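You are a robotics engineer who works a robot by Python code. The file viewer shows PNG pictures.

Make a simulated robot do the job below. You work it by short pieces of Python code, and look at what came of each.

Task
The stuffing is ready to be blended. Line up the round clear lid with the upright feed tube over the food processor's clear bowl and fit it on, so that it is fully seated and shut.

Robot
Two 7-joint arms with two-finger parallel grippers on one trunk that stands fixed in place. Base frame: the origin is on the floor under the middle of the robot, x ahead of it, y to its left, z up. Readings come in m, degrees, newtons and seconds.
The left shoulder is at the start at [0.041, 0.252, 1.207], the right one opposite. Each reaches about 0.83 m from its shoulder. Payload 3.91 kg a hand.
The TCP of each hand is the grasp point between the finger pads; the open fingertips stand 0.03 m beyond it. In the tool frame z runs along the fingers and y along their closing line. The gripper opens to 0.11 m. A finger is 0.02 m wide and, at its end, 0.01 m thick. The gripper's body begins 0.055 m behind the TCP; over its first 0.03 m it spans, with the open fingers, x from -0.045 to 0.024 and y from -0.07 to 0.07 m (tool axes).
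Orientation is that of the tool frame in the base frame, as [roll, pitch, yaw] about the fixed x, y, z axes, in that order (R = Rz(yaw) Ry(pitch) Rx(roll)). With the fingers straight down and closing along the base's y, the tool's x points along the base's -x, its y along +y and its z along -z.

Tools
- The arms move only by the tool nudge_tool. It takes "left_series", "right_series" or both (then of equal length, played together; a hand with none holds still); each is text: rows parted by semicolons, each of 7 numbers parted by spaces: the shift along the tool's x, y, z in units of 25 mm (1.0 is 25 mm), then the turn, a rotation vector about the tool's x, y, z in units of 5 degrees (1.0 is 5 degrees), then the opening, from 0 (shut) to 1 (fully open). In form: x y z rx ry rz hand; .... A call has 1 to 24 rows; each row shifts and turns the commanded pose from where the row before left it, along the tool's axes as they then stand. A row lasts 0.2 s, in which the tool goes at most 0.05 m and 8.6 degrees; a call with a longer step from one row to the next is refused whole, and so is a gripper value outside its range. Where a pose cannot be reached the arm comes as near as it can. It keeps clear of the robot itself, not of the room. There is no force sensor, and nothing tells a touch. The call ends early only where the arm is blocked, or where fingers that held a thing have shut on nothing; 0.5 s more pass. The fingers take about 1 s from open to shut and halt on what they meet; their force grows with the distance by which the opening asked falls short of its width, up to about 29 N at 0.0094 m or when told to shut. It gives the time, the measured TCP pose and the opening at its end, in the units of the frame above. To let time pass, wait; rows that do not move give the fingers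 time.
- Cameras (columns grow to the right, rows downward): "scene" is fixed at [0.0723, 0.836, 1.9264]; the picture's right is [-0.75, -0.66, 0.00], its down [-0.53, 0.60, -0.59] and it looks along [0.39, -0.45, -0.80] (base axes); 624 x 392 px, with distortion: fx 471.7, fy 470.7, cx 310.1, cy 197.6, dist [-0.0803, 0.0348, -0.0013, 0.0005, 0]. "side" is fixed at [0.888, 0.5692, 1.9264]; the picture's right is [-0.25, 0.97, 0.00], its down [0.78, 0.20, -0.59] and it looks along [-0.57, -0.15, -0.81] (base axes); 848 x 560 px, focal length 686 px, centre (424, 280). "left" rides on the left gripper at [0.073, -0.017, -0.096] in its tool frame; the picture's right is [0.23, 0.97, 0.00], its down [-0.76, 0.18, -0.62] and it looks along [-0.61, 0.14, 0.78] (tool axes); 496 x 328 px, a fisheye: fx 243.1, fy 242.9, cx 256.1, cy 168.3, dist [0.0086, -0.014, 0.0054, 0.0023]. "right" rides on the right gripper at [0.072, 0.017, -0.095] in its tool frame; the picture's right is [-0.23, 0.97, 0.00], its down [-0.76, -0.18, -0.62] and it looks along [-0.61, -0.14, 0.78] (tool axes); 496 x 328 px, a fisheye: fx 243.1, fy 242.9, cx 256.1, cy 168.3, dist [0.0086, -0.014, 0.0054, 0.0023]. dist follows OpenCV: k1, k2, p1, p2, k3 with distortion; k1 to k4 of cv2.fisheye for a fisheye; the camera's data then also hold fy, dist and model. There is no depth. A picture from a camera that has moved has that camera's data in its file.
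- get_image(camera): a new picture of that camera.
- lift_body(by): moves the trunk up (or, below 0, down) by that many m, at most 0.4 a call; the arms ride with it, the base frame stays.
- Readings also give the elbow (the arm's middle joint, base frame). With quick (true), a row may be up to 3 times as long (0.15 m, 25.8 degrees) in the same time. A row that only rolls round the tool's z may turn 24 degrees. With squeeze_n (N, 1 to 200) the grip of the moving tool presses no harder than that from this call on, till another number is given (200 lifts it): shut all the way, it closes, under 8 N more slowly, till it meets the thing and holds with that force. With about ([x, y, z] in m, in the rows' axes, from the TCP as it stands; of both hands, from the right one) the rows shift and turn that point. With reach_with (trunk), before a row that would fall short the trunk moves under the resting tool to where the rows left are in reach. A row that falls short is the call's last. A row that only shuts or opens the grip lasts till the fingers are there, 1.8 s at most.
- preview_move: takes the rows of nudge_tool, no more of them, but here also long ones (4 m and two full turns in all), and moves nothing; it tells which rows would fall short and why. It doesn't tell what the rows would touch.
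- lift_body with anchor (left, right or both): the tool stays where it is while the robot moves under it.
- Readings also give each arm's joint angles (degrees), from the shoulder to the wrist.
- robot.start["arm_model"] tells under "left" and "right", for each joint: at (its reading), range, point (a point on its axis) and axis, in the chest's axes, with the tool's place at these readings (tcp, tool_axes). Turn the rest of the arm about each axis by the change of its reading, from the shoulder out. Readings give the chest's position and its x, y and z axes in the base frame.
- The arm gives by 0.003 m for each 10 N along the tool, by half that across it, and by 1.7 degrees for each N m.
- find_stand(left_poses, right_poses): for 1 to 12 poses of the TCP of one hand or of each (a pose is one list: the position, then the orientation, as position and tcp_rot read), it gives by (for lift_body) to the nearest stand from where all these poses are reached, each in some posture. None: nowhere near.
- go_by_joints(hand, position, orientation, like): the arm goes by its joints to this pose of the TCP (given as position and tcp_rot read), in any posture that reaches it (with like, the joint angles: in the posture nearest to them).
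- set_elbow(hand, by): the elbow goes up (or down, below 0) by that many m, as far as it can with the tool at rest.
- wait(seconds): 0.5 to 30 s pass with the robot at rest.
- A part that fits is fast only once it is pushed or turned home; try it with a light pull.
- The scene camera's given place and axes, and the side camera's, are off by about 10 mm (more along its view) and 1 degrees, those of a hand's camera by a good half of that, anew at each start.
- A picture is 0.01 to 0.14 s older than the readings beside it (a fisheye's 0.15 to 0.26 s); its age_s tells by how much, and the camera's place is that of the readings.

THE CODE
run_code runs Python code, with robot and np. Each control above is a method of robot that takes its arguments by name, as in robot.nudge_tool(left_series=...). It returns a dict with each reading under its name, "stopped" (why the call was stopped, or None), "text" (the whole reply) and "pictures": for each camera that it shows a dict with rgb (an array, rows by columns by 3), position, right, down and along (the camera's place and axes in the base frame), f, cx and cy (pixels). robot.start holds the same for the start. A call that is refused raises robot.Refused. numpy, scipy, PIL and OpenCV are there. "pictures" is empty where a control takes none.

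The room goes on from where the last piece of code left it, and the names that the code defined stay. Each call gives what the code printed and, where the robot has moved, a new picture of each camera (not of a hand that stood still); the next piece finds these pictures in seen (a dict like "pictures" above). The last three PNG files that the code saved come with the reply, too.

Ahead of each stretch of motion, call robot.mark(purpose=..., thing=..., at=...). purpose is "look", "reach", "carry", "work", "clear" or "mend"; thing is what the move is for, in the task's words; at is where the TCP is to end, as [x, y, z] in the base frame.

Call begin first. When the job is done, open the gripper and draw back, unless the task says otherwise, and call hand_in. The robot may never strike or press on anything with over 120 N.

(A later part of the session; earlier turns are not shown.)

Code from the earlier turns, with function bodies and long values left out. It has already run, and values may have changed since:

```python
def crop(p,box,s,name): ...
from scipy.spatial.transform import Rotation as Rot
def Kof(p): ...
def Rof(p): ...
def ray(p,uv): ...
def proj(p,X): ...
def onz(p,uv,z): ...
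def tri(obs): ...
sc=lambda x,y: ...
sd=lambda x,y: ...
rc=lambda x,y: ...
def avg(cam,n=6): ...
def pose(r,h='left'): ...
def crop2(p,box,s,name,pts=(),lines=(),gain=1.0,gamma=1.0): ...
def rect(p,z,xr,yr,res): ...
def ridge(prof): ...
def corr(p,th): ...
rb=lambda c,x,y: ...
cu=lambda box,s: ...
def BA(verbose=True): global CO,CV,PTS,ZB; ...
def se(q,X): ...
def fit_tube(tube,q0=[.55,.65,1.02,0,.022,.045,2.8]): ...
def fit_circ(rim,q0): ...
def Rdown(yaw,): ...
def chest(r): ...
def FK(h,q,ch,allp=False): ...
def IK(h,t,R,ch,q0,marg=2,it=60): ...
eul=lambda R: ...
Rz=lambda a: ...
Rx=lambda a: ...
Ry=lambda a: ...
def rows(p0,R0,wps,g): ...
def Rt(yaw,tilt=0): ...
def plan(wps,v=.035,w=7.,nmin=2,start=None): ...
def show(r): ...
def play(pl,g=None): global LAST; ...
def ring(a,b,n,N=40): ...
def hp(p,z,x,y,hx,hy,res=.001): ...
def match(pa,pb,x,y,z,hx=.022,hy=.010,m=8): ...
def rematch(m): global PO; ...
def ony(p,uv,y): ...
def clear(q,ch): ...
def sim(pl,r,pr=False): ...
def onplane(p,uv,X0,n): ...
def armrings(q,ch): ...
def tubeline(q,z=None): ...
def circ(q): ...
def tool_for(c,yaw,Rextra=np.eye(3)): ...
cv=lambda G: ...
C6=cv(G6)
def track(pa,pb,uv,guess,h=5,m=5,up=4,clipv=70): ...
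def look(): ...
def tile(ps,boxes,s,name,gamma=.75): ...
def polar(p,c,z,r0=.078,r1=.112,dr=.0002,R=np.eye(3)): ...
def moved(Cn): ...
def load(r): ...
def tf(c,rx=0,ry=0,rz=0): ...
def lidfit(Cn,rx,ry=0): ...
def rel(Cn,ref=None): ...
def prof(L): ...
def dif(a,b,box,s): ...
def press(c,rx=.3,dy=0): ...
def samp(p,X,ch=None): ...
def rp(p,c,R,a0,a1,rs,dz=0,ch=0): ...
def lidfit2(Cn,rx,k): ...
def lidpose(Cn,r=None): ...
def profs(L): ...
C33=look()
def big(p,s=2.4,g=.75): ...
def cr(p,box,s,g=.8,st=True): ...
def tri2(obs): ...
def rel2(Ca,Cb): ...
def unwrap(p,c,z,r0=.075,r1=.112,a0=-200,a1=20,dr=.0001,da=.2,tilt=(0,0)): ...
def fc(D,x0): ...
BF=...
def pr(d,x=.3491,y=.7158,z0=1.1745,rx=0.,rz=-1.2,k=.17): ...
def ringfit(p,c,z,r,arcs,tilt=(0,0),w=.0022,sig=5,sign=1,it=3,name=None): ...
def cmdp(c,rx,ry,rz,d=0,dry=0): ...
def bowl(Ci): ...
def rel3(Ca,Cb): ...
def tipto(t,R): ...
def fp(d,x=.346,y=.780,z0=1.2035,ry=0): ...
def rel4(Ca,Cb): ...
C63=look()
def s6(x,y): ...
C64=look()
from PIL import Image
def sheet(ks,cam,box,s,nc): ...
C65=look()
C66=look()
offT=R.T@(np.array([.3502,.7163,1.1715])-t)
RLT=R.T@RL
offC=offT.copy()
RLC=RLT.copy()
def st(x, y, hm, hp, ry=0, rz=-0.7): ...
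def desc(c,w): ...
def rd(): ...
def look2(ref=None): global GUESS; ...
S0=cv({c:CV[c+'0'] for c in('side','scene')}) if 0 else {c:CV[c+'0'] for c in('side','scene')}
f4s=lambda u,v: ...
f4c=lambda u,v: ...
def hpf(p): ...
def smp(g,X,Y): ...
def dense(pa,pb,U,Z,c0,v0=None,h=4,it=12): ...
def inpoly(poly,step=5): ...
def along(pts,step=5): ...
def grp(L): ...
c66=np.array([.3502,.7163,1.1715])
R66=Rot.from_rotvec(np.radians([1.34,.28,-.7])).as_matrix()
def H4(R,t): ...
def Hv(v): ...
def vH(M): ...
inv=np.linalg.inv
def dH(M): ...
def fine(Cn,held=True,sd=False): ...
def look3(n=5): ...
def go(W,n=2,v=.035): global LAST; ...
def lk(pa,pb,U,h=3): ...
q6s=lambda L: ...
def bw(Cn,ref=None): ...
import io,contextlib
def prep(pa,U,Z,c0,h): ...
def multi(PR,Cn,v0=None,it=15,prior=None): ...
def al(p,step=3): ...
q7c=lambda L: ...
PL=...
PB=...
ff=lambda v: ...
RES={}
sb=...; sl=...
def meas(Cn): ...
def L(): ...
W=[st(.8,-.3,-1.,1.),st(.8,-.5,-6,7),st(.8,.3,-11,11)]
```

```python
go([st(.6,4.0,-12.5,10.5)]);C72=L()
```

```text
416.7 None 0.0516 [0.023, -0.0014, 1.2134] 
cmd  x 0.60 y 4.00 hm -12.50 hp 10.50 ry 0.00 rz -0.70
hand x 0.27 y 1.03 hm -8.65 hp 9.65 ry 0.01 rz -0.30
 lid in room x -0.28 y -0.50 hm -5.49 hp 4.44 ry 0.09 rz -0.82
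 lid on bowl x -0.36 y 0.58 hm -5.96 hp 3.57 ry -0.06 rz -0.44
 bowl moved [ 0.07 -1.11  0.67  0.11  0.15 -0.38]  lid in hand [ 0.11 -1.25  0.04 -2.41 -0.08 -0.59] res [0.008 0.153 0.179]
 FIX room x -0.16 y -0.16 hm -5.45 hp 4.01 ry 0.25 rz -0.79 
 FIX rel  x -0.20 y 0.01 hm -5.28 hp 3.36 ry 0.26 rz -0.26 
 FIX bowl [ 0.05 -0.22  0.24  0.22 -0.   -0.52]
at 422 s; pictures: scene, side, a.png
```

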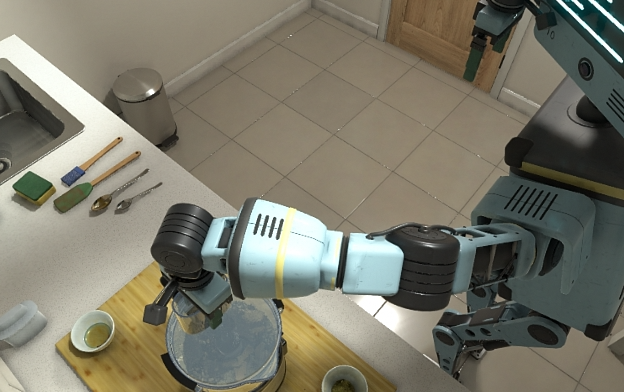

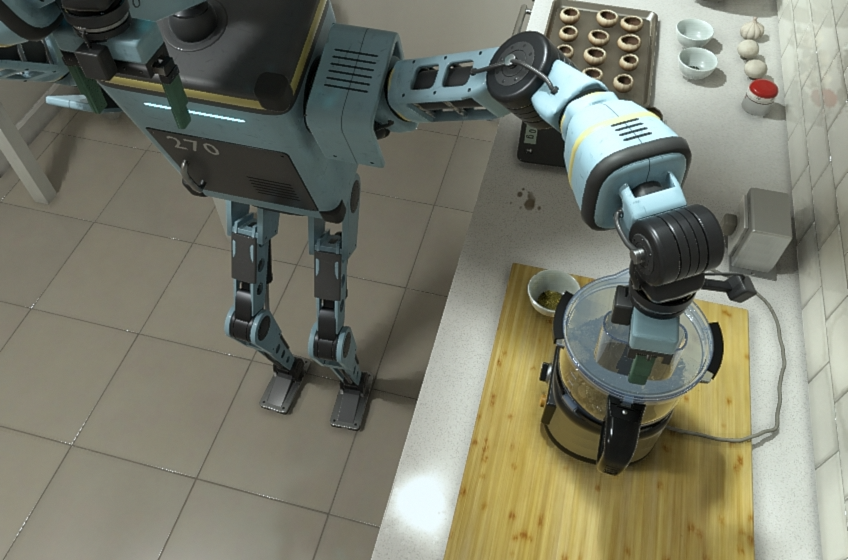

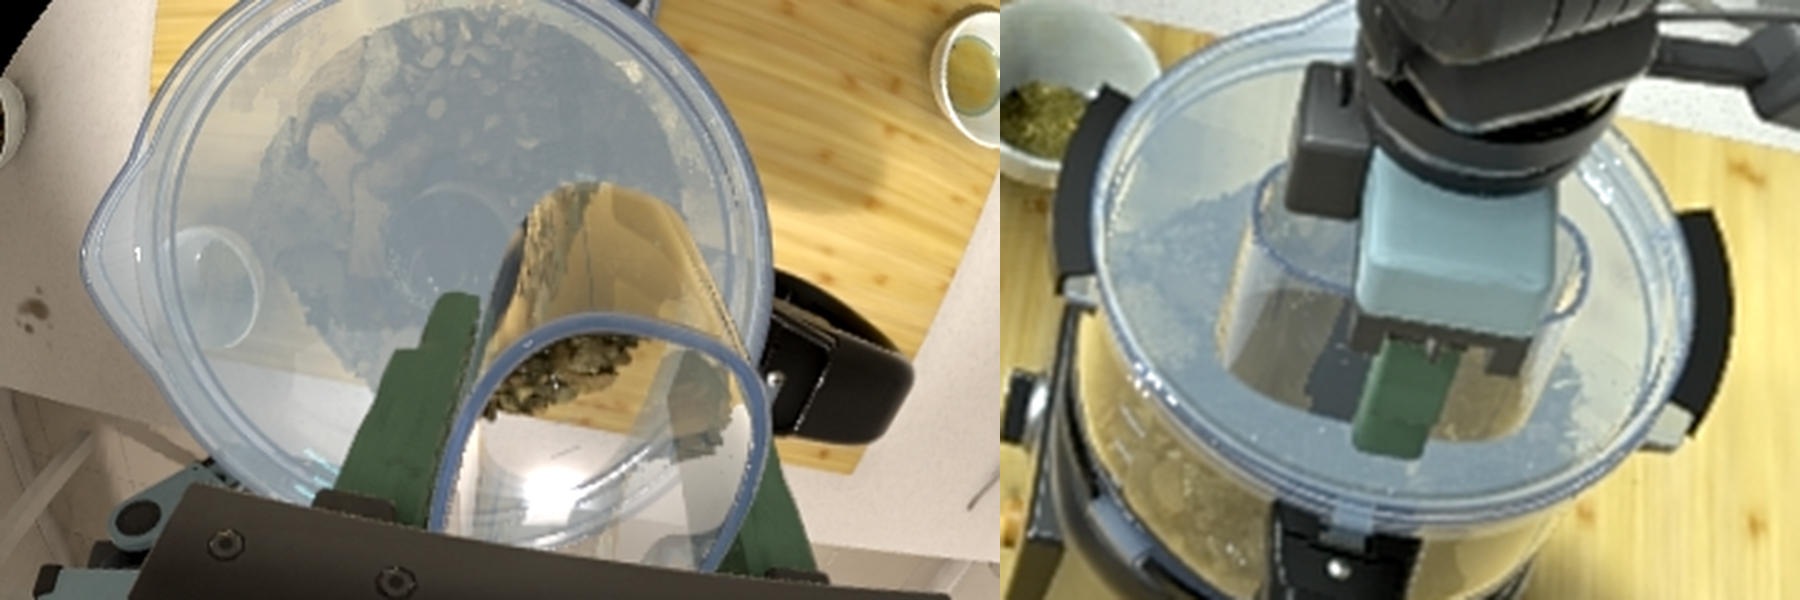

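```python
H66=H4(R66,c66)@inv(H4(RLT,offT))   # hand pose at the grip
def upd(Cn):
    global offT,RLT,offC,RLC
    M=inv(H66)@Cn['fine'][2]@H4(R66,c66);offT=M[:3,3].copy();RLT=M[:3,:3].copy();offC=offT.copy();RLC=RLT.copy()
upd(C72);rd()
W=[st(1.2,0,-3.,3.8),st(2.8,.8,-2.,3.5)]
robot.mark(purpose='work',thing='round clear lid: centre it on the bowl',at=W[-1][0].tolist())
go(W);C73=L()
```

```text
cmd  x 0.71 y 2.19 hm -8.21 hp 6.07 ry -0.08 rz -1.31
hand x 0.39 y -0.78 hm -4.34 hp 5.24 ry -0.09 rz -0.91
423.6 None 0.0516 [0.0227, -0.001, 1.2134] 
cmd  x 2.80 y 0.80 hm -2.00 hp 3.50 ry 0.00 rz -0.70
hand x 1.56 y -0.10 hm -2.48 hp 2.01 ry 0.30 rz -0.69
 lid in room x 0.47 y -0.01 hm -3.11 hp 0.19 ry 0.45 rz -0.65
 lid on bowl x -0.15 y 0.15 hm -4.06 hp -0.13 ry 0.08 rz -0.29
 bowl moved [ 0.62 -0.12  0.63 -0.17  0.38 -0.36]  lid in hand [ 0.1  -1.47  0.19 -2.68 -0.09 -0.59] res [0.007 0.174 0.094]
 FIX room x 0.52 y 0.28 hm -3.69 hp 0.31 ry 0.52 rz -0.67 
 FIX rel  x 0.05 y 0.03 hm -3.93 hp 0.13 ry 0.40 rz -0.19 
 FIX bowl [ 0.48  0.25  0.21 -0.02  0.13 -0.48]
at 429 s; pictures: scene, side, a.png
```

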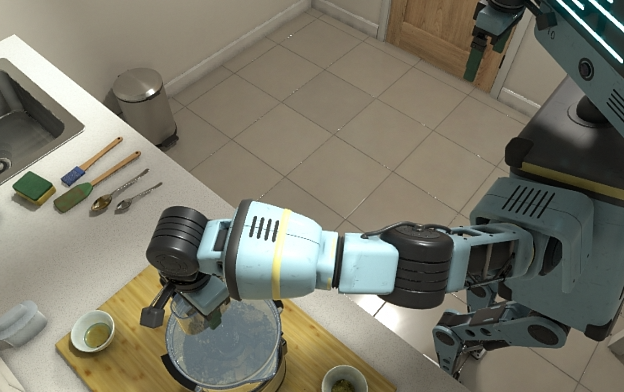

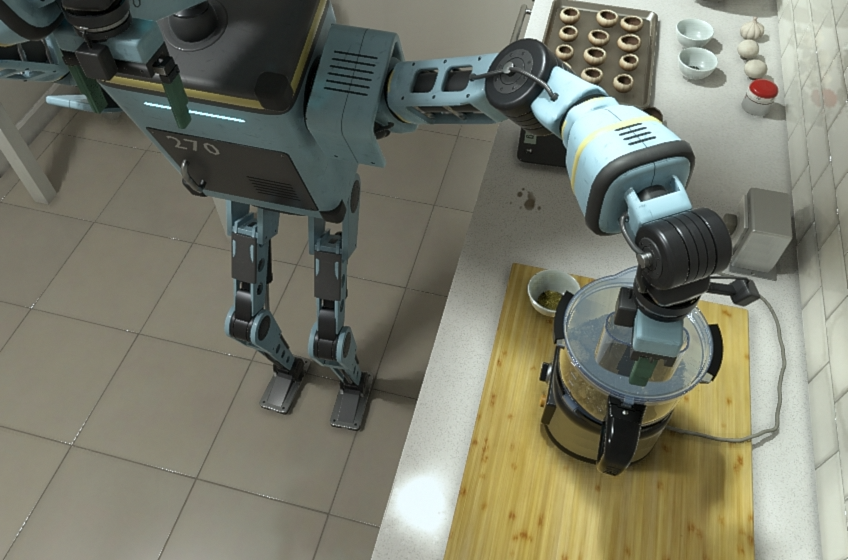

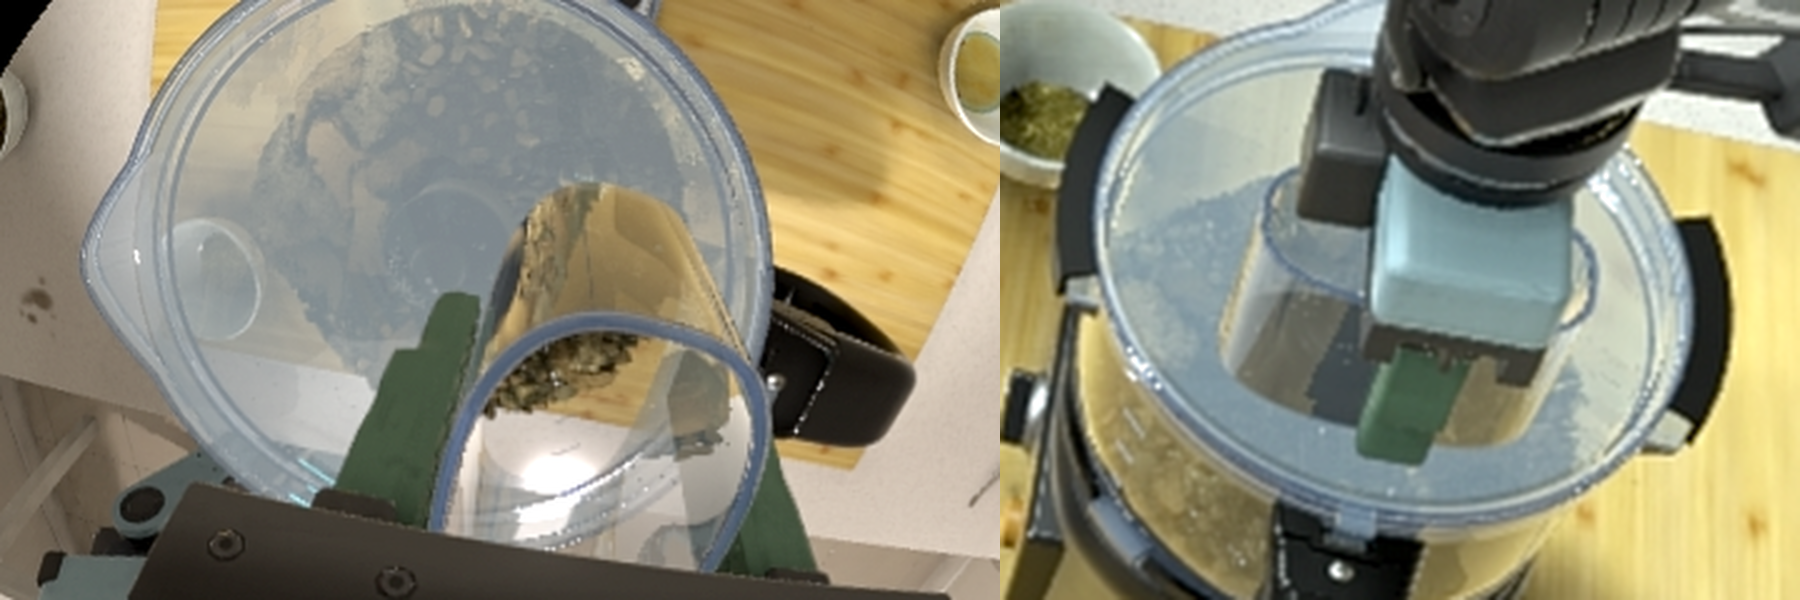

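```python
upd(C73);rd()
go([st(2.8,-.3,-.6,4.6),st(4.0,-.1,-.6,4.6)]);C74=L()
```

```text
cmd  x 2.80 y 0.50 hm -1.35 hp 3.14 ry -0.01 rz -0.70
hand x 1.56 y -0.40 hm -1.83 hp 1.64 ry 0.29 rz -0.69
433.5 None 0.0516 [0.0201, 0.0002, 1.2135] 
cmd  x 4.00 y -0.10 hm -0.60 hp 4.60 ry 0.00 rz -0.70
hand x 2.22 y -0.91 hm -1.77 hp 2.43 ry 0.20 rz -0.59
 lid in room x 0.84 y 0.15 hm -2.54 hp 1.61 ry 0.37 rz -0.58
 lid on bowl x -0.20 y 0.19 hm -4.28 hp 1.17 ry -0.24 rz -0.32
 bowl moved [ 1.03  0.04  1.09 -0.36  0.62 -0.26]  lid in hand [ 0.13 -1.45  0.03 -2.69 -0.1  -0.7 ] res [0.008 0.183 0.128]
 FIX room x 0.88 y 0.45 hm -2.82 hp 2.06 ry 0.44 rz -0.50 
 FIX rel  x 0.01 y -0.02 hm -3.82 hp 1.96 ry 0.20 rz -0.12 
 FIX bowl [ 0.87  0.52  0.55 -0.25  0.24 -0.38]
at 434 s; pictures: scene, side, a.png
```

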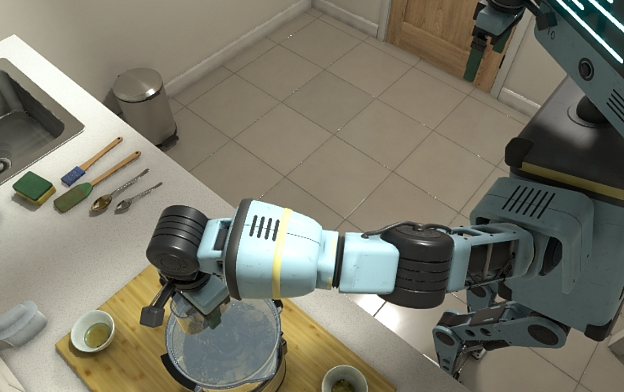

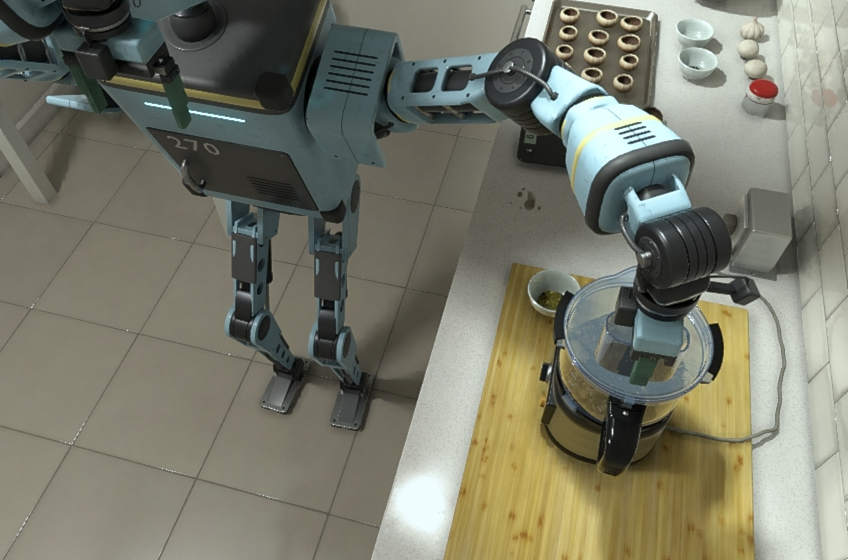

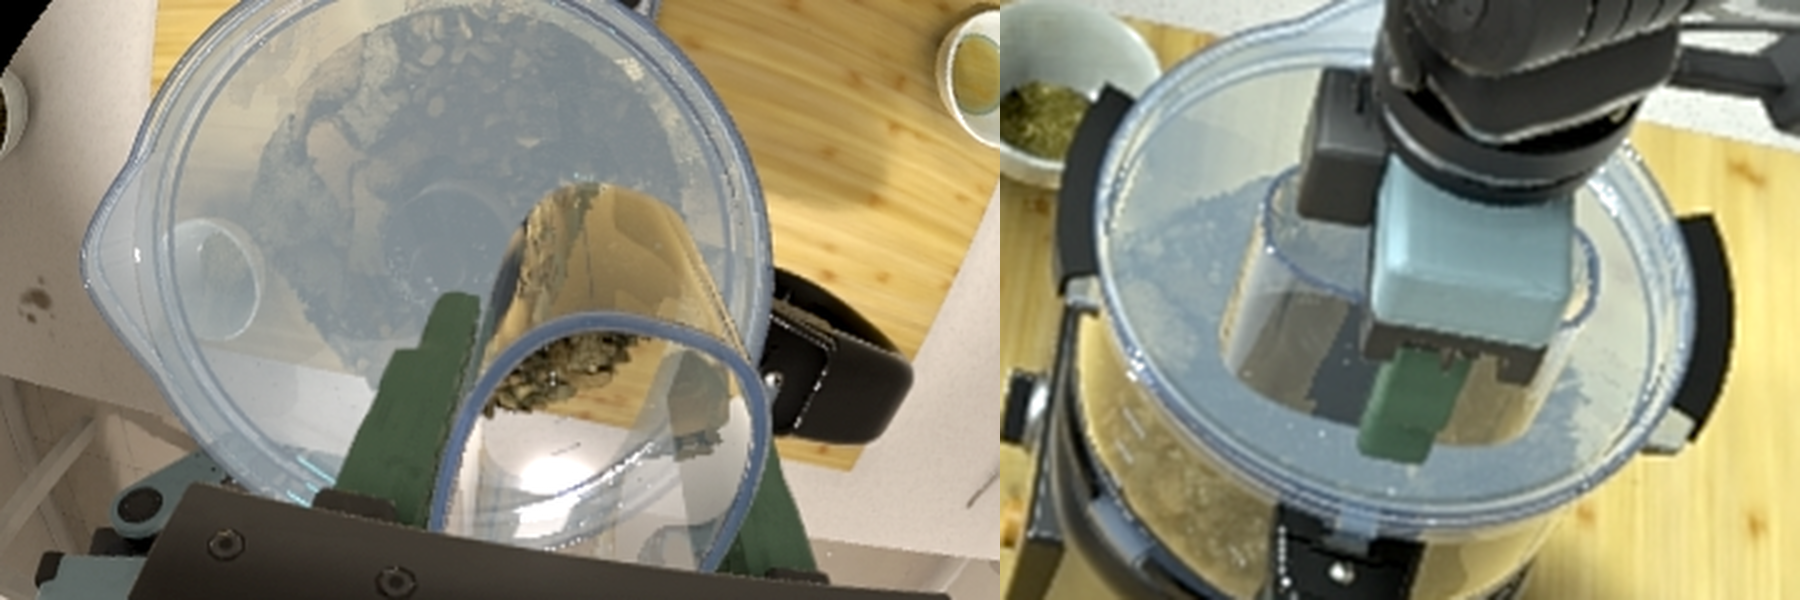

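```python
upd(C74)
go([st(1.2,.3,-1.2,5.5),st(1.2,3.0,-2.,6.5)]);C75=L();bw(C75)
```

```text
435.1 None 0.0516 [0.0211, 0.0005, 1.2139] 
cmd  x 1.20 y 3.00 hm -2.00 hp 6.50 ry 0.00 rz -0.70
hand x 0.45 y 1.18 hm -1.04 hp 4.96 ry 0.19 rz -0.50
 lid in room x 0.04 y 0.73 hm -3.21 hp 4.02 ry 0.36 rz -0.18
 lid on bowl x -0.58 y 0.56 hm -5.51 hp 3.87 ry -0.08 rz 0.04
 bowl moved [ 0.61  0.28  1.23 -0.59  0.44 -0.21]  lid in hand [ 0.08 -1.28 -0.32 -2.35  0.02 -0.53] res [0.007 0.188 0.191]
 FIX room x 0.06 y 0.88 hm -2.65 hp 4.05 ry 0.32 rz -0.29 
 FIX rel  x -0.36 y 0.20 hm -3.81 hp 4.16 ry 0.38 rz 0.01 
 FIX bowl [ 0.42  0.75  0.53 -0.35 -0.06 -0.29]
 side px {'handle': [0.27, 0.36], 'hend': [-0.04, 0.26], 'ledge-': [0.26, -0.22], 'ledge+': [0.29, 0.79], 'lock': [-0.02, 0.21], 'base': [0.1, 0.08], 'fixed': [0.01, -0.02]}
at 440 s; pictures: scene, side, a.png
```

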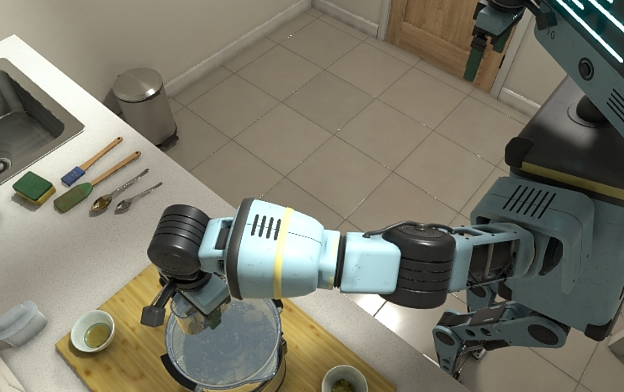

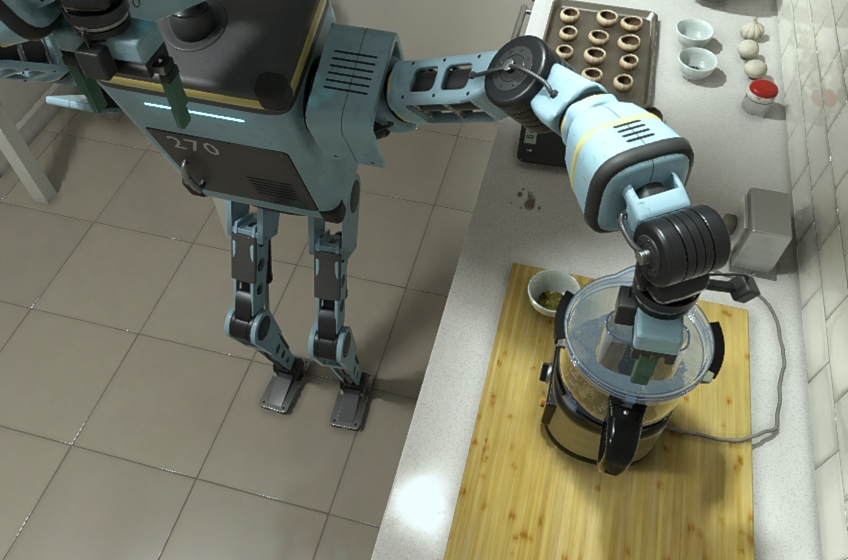

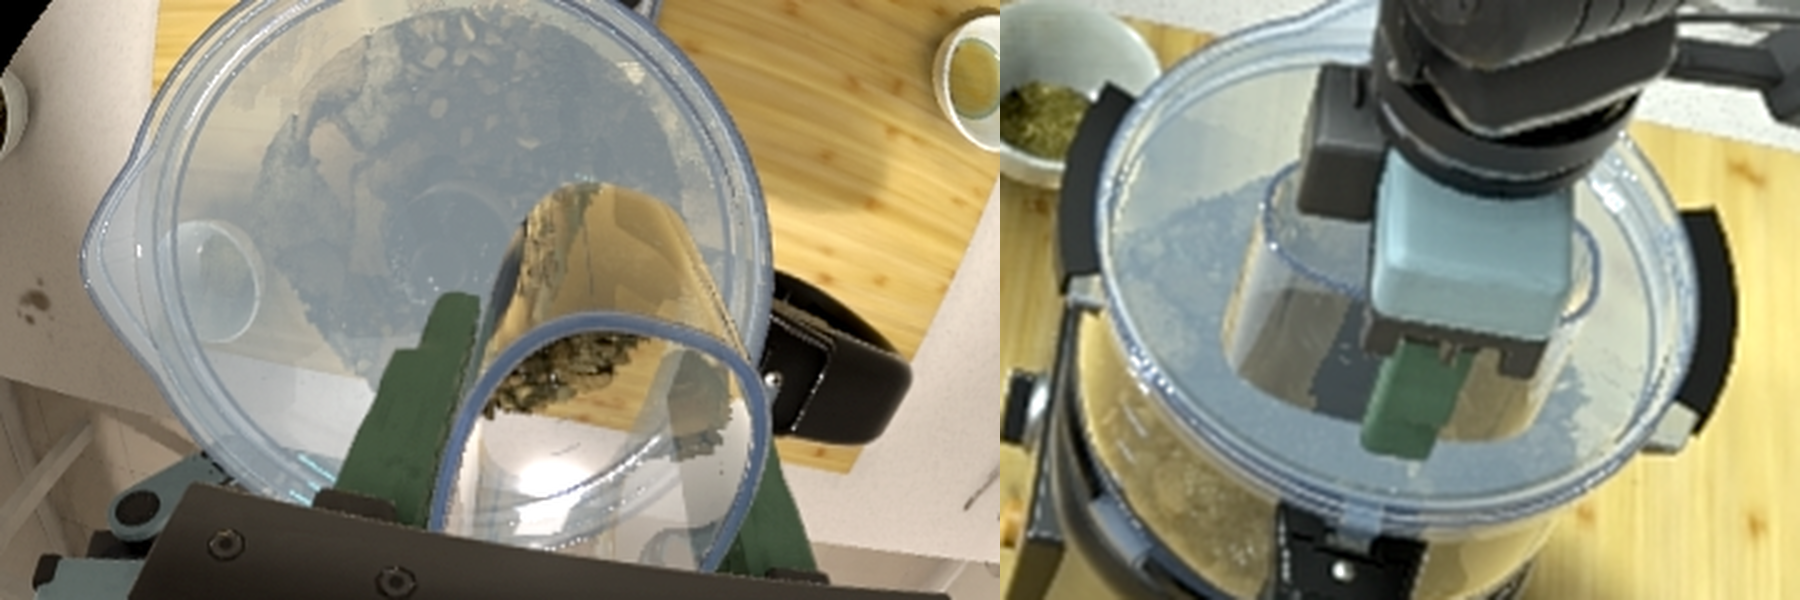

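```python
for k in range(7,22):
    l,b=RES[k];print(k,'room',dH(Hv(l)),'| rel',dH(inv(Hv(b))@Hv(l)),'| bowl',ff(b))
def ang(P):
    P=P[:,:2];d=(P[2]+P[3]-P[0]-P[1]);return P.mean(0).round(4),np.degrees(np.arctan2(-d[0],d[1])).round(2),np.linalg.norm(P-P.mean(0),axis=1).round(4),np.degrees(np.arctan2(*(P-P.mean(0)).T[::-1])).round(1)
print('ledges at start',ang(onz(S0['side'],[f4s(*a) for a in[(573,378),(528,585),(1146,505),(1141,727)]],1.160)))
print('clips C66',ang(onz(C66['side'],q6s([(160,247),(93,535),(1062,445),(1047,762)]),np.array([1.169,1.169,1.174,1.174]))))
b0,_=multi({'side':PB['side']},S0,prior=[1,1,.00002,.0002,.0002,1]);print('bowl at start',ff(b0))
Image.fromarray(np.vstack([np.hstack([cr(C['side'],(595,378,660,425),9,.6) for C in(S0,C6,C66)]),np.hstack([cr(C['side'],(675,315,740,392),9,.6) for C in(S0,C6,C66)])])).save('a.png')
Image.fromarray(np.vstack([cr(C64['left'],(130,70,330,170),8,.5),cr(C63['left'],(160,40,360,140),8,.5)])).save('b.png')
Image.fromarray(cr(C33['left'],(40,0,460,240),4,1)).save('c.png')
```

```text
7 room x 0.16 y 0.01 hm -4.78 hp 0.04 ry 0.47 rz -0.27 | rel x -0.25 y 0.12 hm -4.87 hp -0.30 ry 0.44 rz -0.41 | bowl [ 0.41 -0.13  0.21  0.07  0.03  0.15]
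8 room x 0.17 y 0.30 hm -5.47 hp 0.13 ry 0.59 rz -0.00 | rel x -0.56 y 0.13 hm -6.01 hp -0.62 ry 0.62 rz -0.26 | bowl [ 0.74  0.16  0.65  0.06 -0.04  0.25]
9 room x 0.10 y 0.82 hm -4.81 hp 0.10 ry 0.37 rz 0.33 | rel x -0.86 y 0.18 hm -5.63 hp -0.82 ry 0.41 rz -0.15 | bowl [ 0.97  0.65  0.87  0.03 -0.04  0.48]
10 room x -0.44 y 0.77 hm -0.24 hp 5.78 ry 0.37 rz -0.21 | rel x -1.30 y 0.22 hm -0.96 hp 4.70 ry 0.37 rz -0.69 | bowl [ 0.86  0.54  0.9   0.1  -0.    0.48]
11 room x -1.53 y -3.41 hm 5.44 hp 0.76 ry 0.56 rz 0.52 | rel x -1.91 y -3.29 hm 5.55 hp 0.18 ry 0.53 rz 0.16 | bowl [ 0.36 -0.14  0.25  0.19  0.03  0.35]
12 room x 0.50 y 1.24 hm 0.46 hp -2.85 ry 0.59 rz 0.17 | rel x -0.29 y 1.05 hm -0.22 hp -3.64 ry 0.63 rz -0.10 | bowl [ 0.8   0.19  0.74  0.03 -0.04  0.27]
13 room x 0.03 y -1.20 hm -1.14 hp -2.63 ry 0.35 rz -0.20 | rel x -0.19 y 0.77 hm -0.22 hp -3.99 ry 0.35 rz -0.34 | bowl [ 0.22 -2.12  0.2   0.63 -0.01  0.13]
14 room x 0.11 y 0.68 hm 1.34 hp -3.11 ry 0.38 rz -0.14 | rel x -0.33 y 0.96 hm 0.88 hp -3.25 ry 0.31 rz -0.27 | bowl [ 0.44 -0.26  0.3  -0.08  0.07  0.13]
15 room x -0.28 y 0.39 hm 0.67 hp -3.02 ry -0.08 rz -0.38 | rel x -0.86 y 0.98 hm -0.03 hp -3.68 ry 0.03 rz -0.45 | bowl [ 0.59 -0.59  0.68 -0.01 -0.11  0.07]
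16 room x -0.58 y -1.48 hm -0.91 hp -1.95 ry 0.32 rz -0.61 | rel x -0.33 y 0.63 hm -0.43 hp -2.43 ry 0.29 rz -0.64 | bowl [-0.26 -2.16 -0.    0.26  0.03  0.03]
17 room x -0.56 y -0.09 hm -0.31 hp -5.97 ry 1.00 rz -0.74 | rel x -0.86 y 1.11 hm -0.76 hp -7.07 ry 1.17 rz -0.74 | bowl [ 0.29 -1.25  0.77  0.18 -0.17 -0.  ]
18 room x -0.70 y 0.15 hm 0.02 hp -5.81 ry 0.13 rz -0.68 | rel x -0.95 y 1.13 hm -0.62 hp -6.71 ry 0.35 rz -0.60 | bowl [ 0.24 -1.    0.77  0.07 -0.22 -0.08]
19 room x -1.67 y -0.03 hm -0.74 hp -4.75 ry 0.23 rz -0.77 | rel x -0.77 y 1.08 hm -0.63 hp -5.31 ry 0.50 rz -0.77 | bowl [-0.9  -1.16  0.23  0.19 -0.27  0.  ]
20 room x -2.09 y -0.99 hm -0.75 hp -3.94 ry 0.14 rz -1.11 | rel x -0.44 y 0.94 hm 0.01 hp -4.25 ry 0.29 rz -0.95 | bowl [-1.66 -1.99 -0.23  0.29 -0.15 -0.16]
21 room x -1.26 y -0.23 hm -0.27 hp -4.47 ry 0.59 rz -0.67 | rel x -0.81 y 1.11 hm -1.07 hp -5.78 ry 0.93 rz -0.38 | bowl [-0.47 -1.38  1.06  0.14 -0.35 -0.29]
ledges at start (array([0.3487, 0.7161]), np.float64(-1.05), array([0.1045, 0.1062, 0.1048, 0.1056]), array([-115.4,  -67.1,  113. ,   65.1]))
clips C66 (array([0.3492, 0.7162]), np.float64(-2.29), array([0.1062, 0.107 , 0.1065, 0.107 ]), array([-114.4,  -70.3,  110.1,   65.5]))
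bowl at start [ 0.25 -0.16  0.   -0.    0.    0.13]
at 440 s; pictures: a.png, b.png, c.png
```

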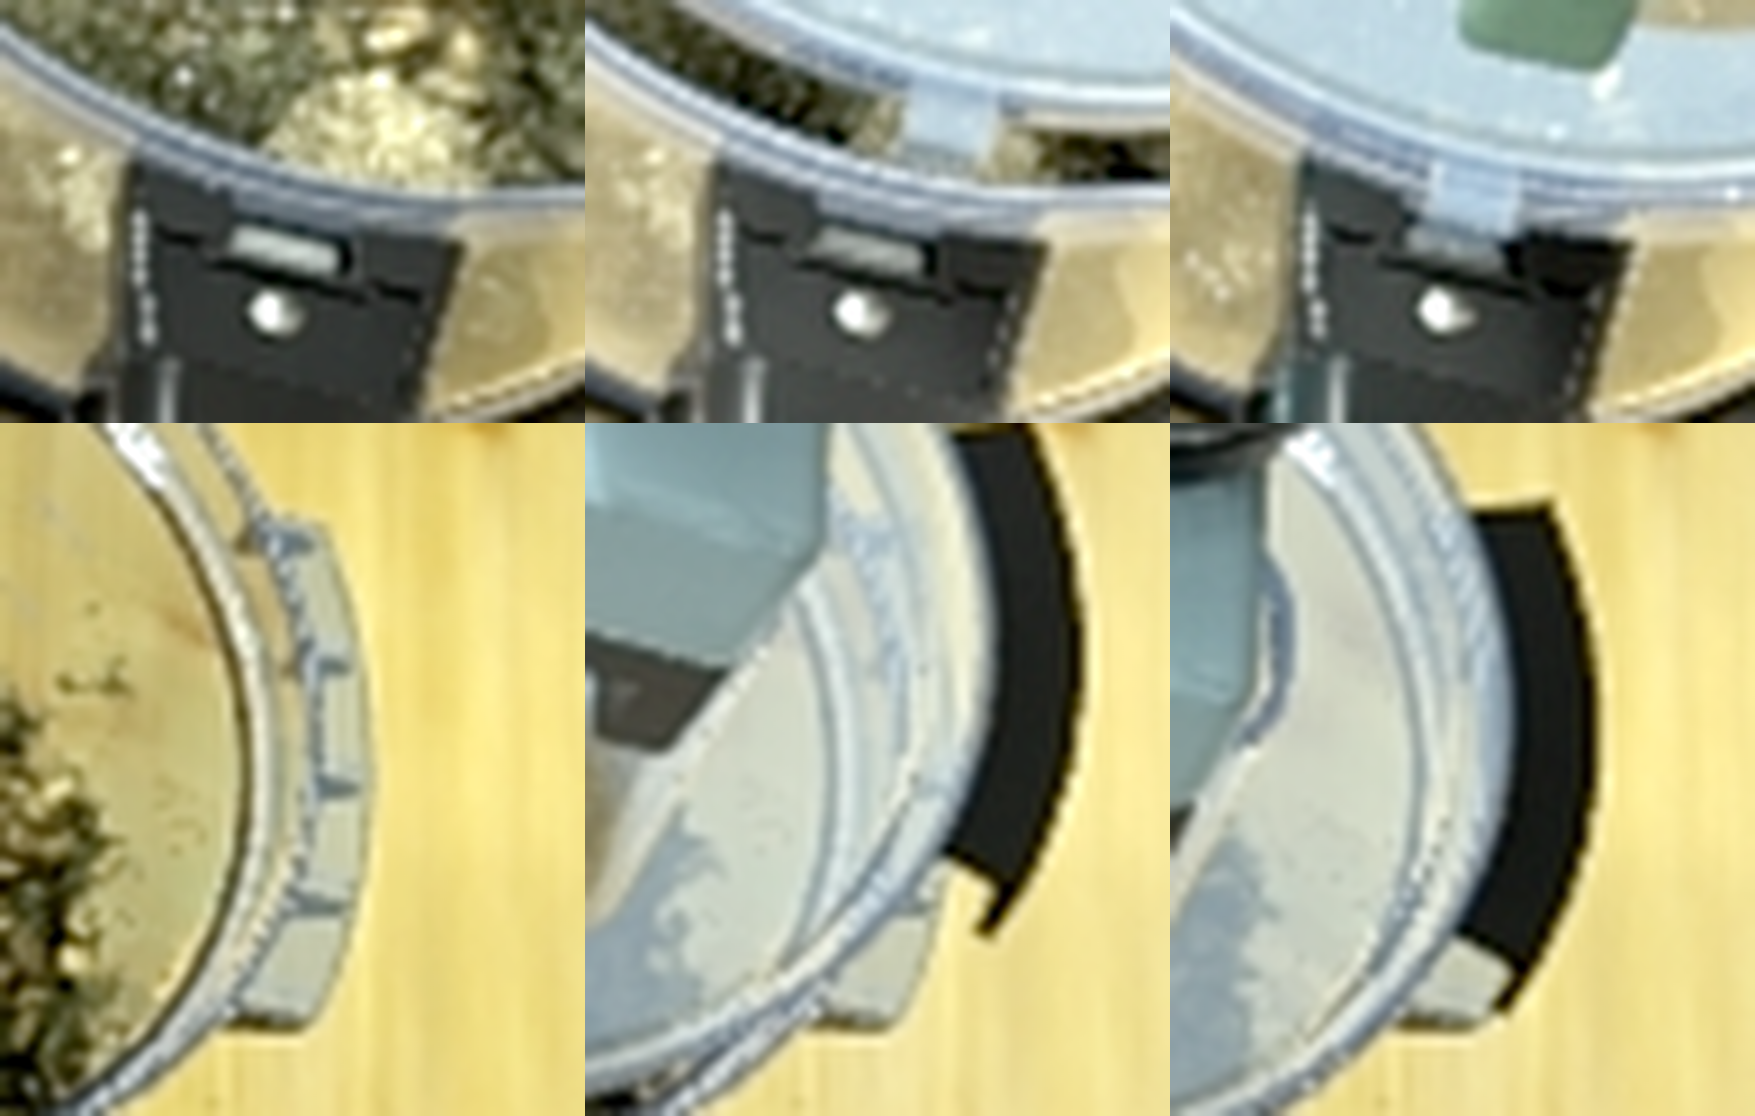

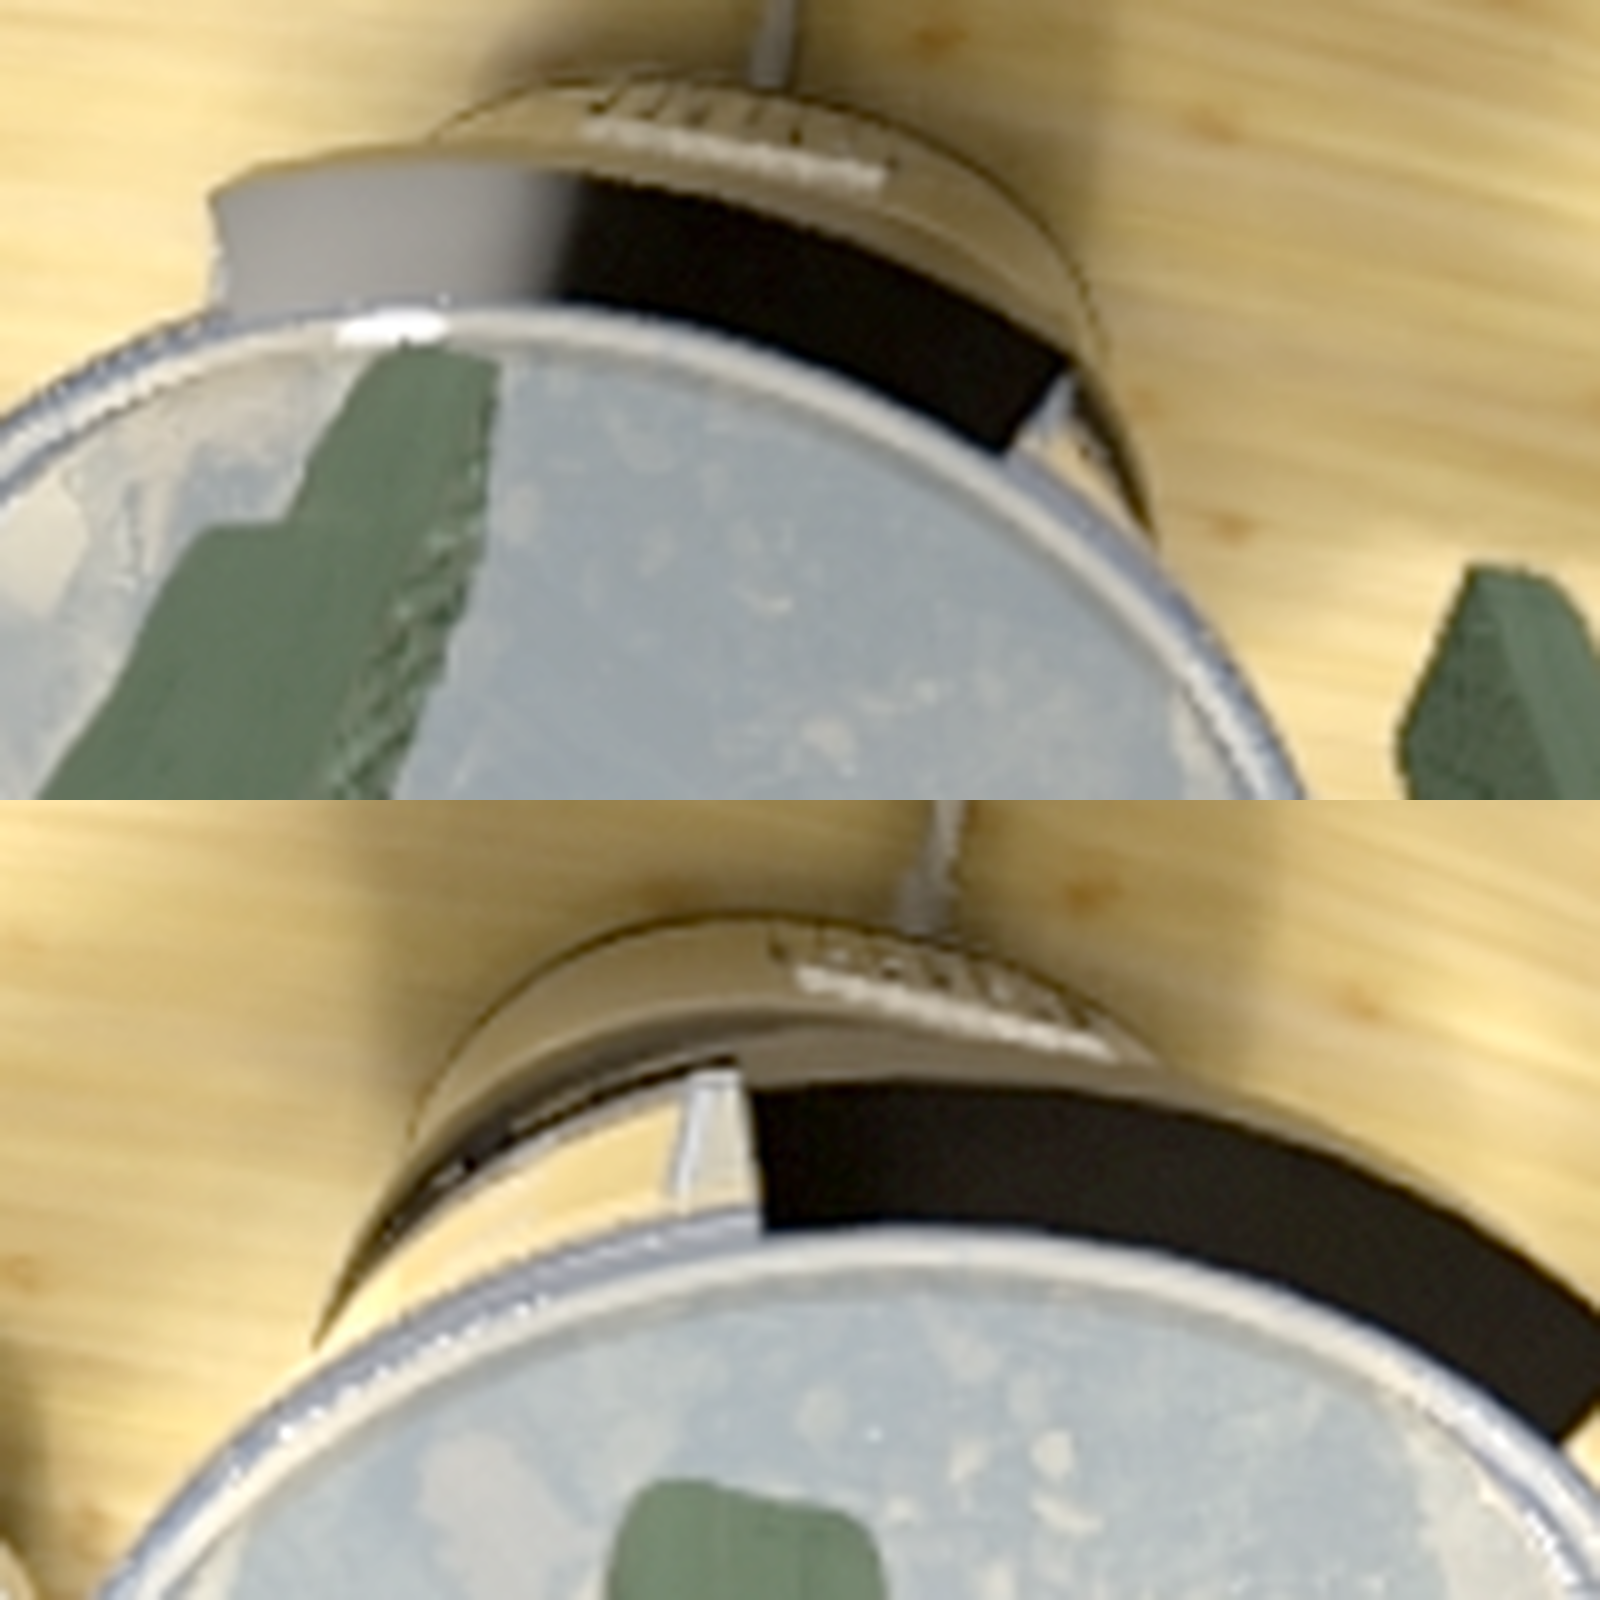

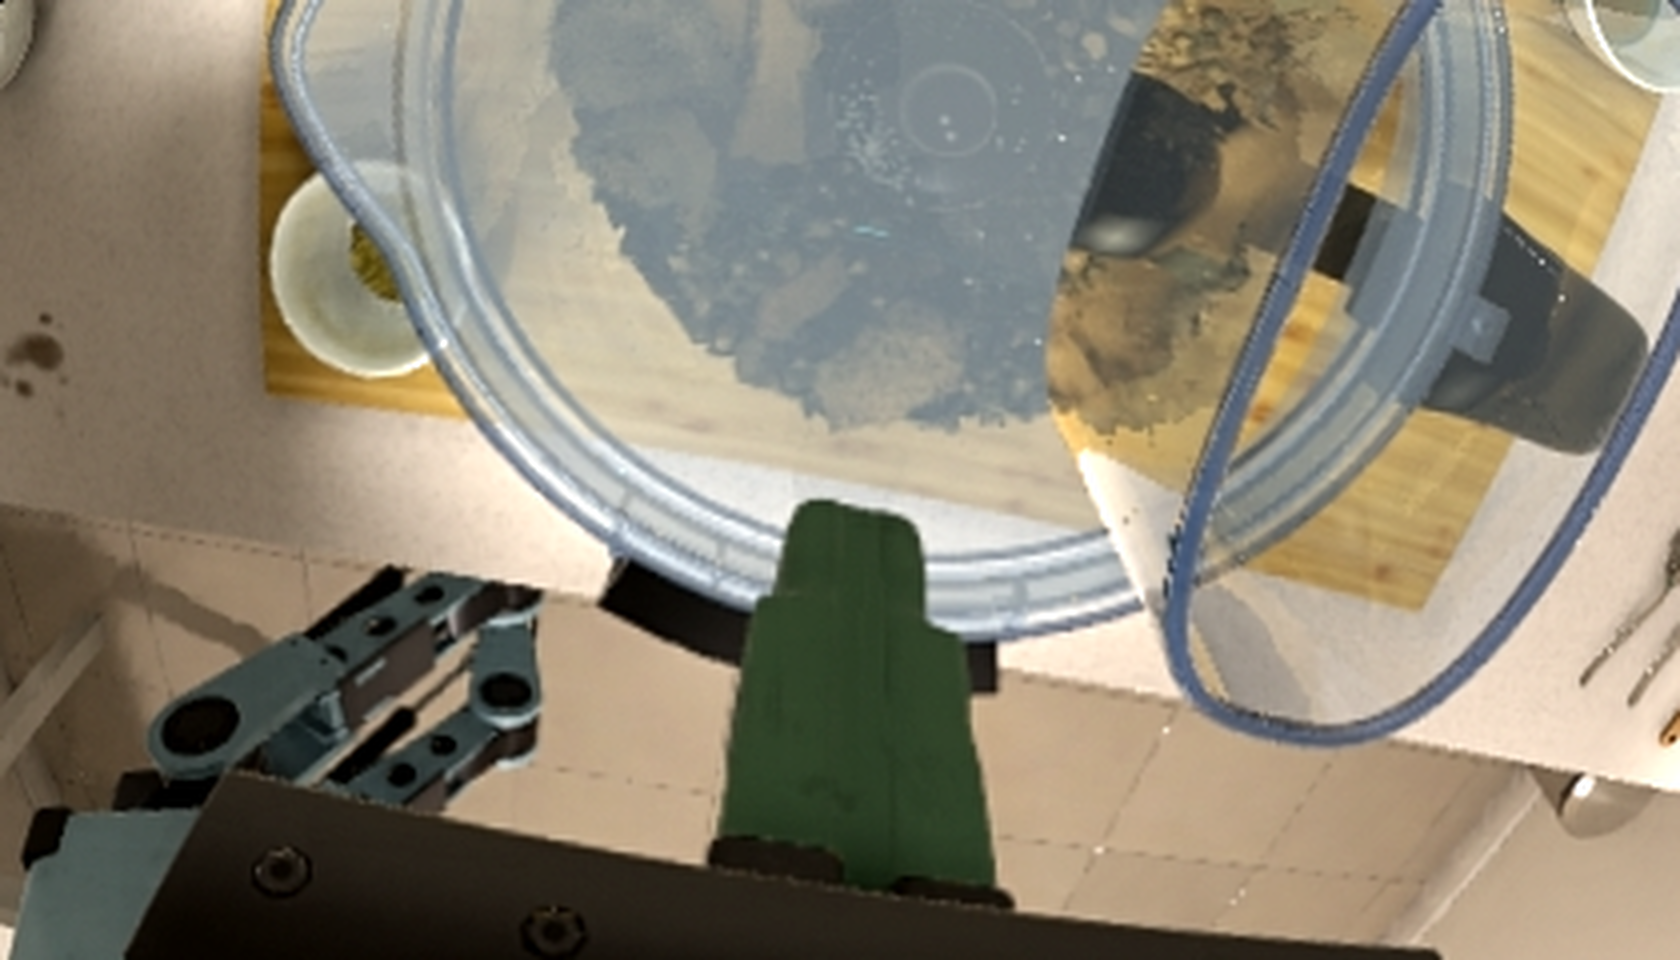

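```python
upd(C75)
W=[st(1.2,-.3,-1.2,5.,rz=-1.),st(1.2,-.3,-1.2,5.,rz=-5.2),st(1.2,2.8,-2.,6.,rz=-5.2)]
robot.mark(purpose='work',thing='round clear lid: twist it a little so both clips pass',at=W[-1][0].tolist())
go(W,n=3);C76=L();bw(C76)
```

```text
443.0 None 0.0516 [0.0221, 0.0002, 1.2122] 
cmd  x 1.20 y 2.80 hm -2.00 hp 6.00 ry 0.00 rz -5.20
hand x 1.29 y 0.85 hm -2.57 hp 3.56 ry -0.03 rz -3.64
 lid in room x 0.07 y 0.61 hm -3.22 hp 3.38 ry 0.19 rz -2.35
 lid on bowl x -0.48 y 0.58 hm -4.32 hp 2.40 ry -0.53 rz -0.52
 bowl moved [ 0.52  0.02  1.03 -0.02  0.75 -1.82]  lid in hand [ 0.03 -2.02 -0.29 -2.28  0.01  0.85] res [0.007 0.179 0.165]
 FIX room x 0.37 y 0.77 hm -2.35 hp 3.45 ry 0.19 rz -2.48 
 FIX rel  x 0.34 y 0.38 hm -2.50 hp 2.19 ry -0.20 rz -0.70 
 FIX bowl [ 0.01  0.34  0.7   0.31  0.41 -1.77]
 side px {'handle': [-2.32, -0.26], 'hend': [-3.2, -0.62], 'ledge-': [0.58, -1.69], 'ledge+': [-0.5, 2.1], 'lock': [-0.4, -0.94], 'base': [0.15, 0.05], 'fixed': [0.04, -0.08]}
at 448 s; pictures: scene, left, side, a.png
```

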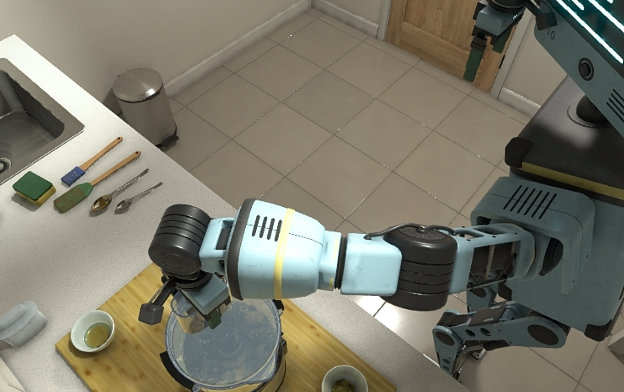

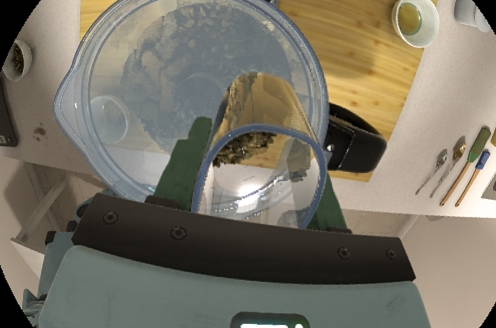

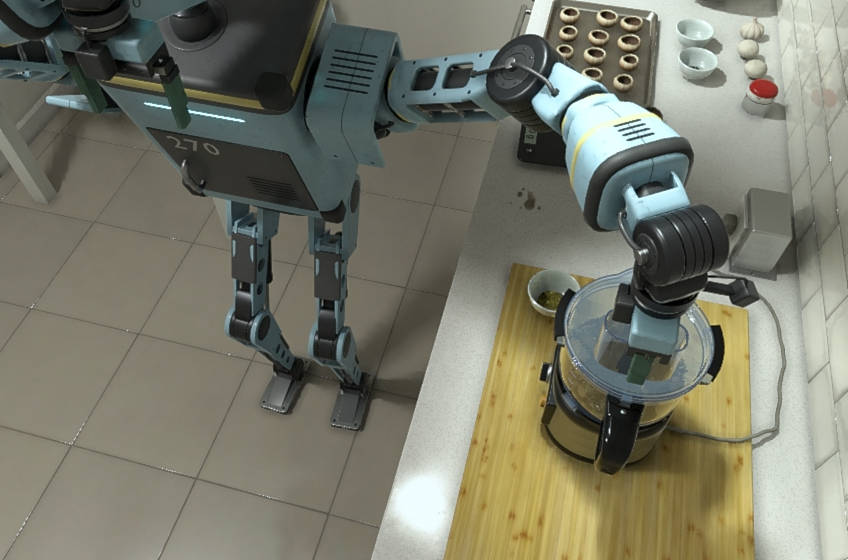

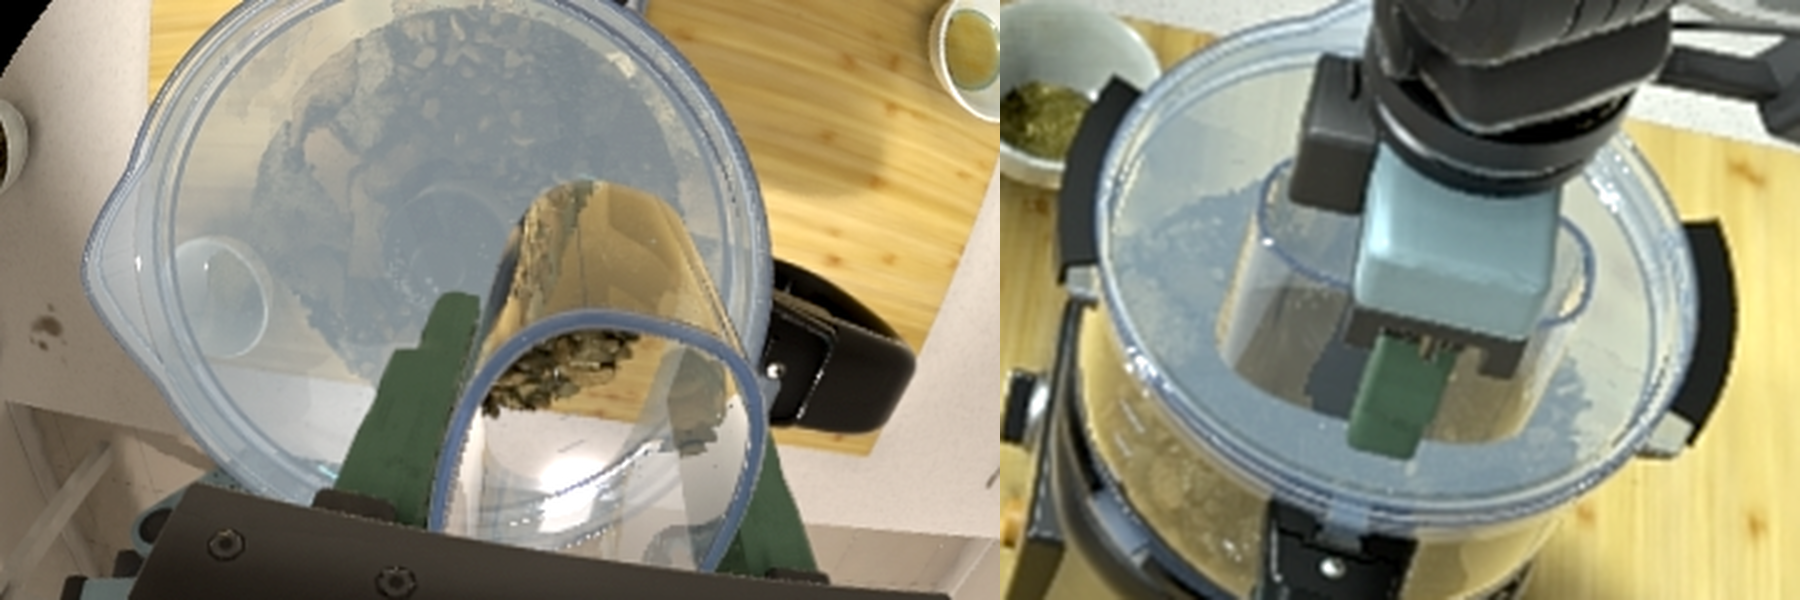

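```python
W=[st(1.0,.3,-1.5,5.,rz=1.6),st(.8,-.3,2.,6.,rz=.6),st(.8,.3,12,12.9,ry=.3,rz=.3)]
robot.mark(purpose='mend',thing='round clear lid: lift it clear to set it on centred and level',at=W[-1][0].tolist())
go(W,n=3)
def flat(Cn,v0=None):
    b,sb=multi(PB,Cn,v0,prior=[1,1,.00001,.0001,.0001,1]);return b
G={c:dict(avg(c,4),cam=c) for c in('left','side','scene')};C77=cv(G);rd();fine(C77)
l,_=multi(PL,C77,vH(inv(C77['fine'][0])@C77['fine'][2]));print('FIX room',dH(Hv(l)));print(ff(flat(C77)),ff(multi(PB,C77,None,prior=[1,1,.001,.01,.005,1])[0]))
```

```text
451.0 None 0.0516 [0.0218, 0.0026, 1.2129] 
cmd  x 0.80 y 0.30 hm 12.00 hp 12.90 ry 0.30 rz 0.30
hand x 2.56 y 4.37 hm 7.58 hp 11.56 ry -0.29 rz 0.25
 lid in room x 1.75 y 3.78 hm 6.93 hp 10.88 ry -0.29 rz 0.53
 lid on bowl x -0.85 y 0.77 hm -3.36 hp 10.95 ry -1.62 rz 0.35
 bowl moved [ 2.46  3.38  5.11 -2.86  1.32  0.18]  lid in hand [ 0.06 -1.6  -0.14 -2.48 -0.03 -0.14] res [0.007 0.219 0.232]
FIX room x 1.98 y 3.87 hm 7.60 hp 11.71 ry -0.14 rz 0.46
[ 2.44  0.22  0.   -0.    0.   -0.06] [ 1.8   2.43  3.03 -1.79  0.2  -0.42]
at 456 s; pictures: scene, left, side
```

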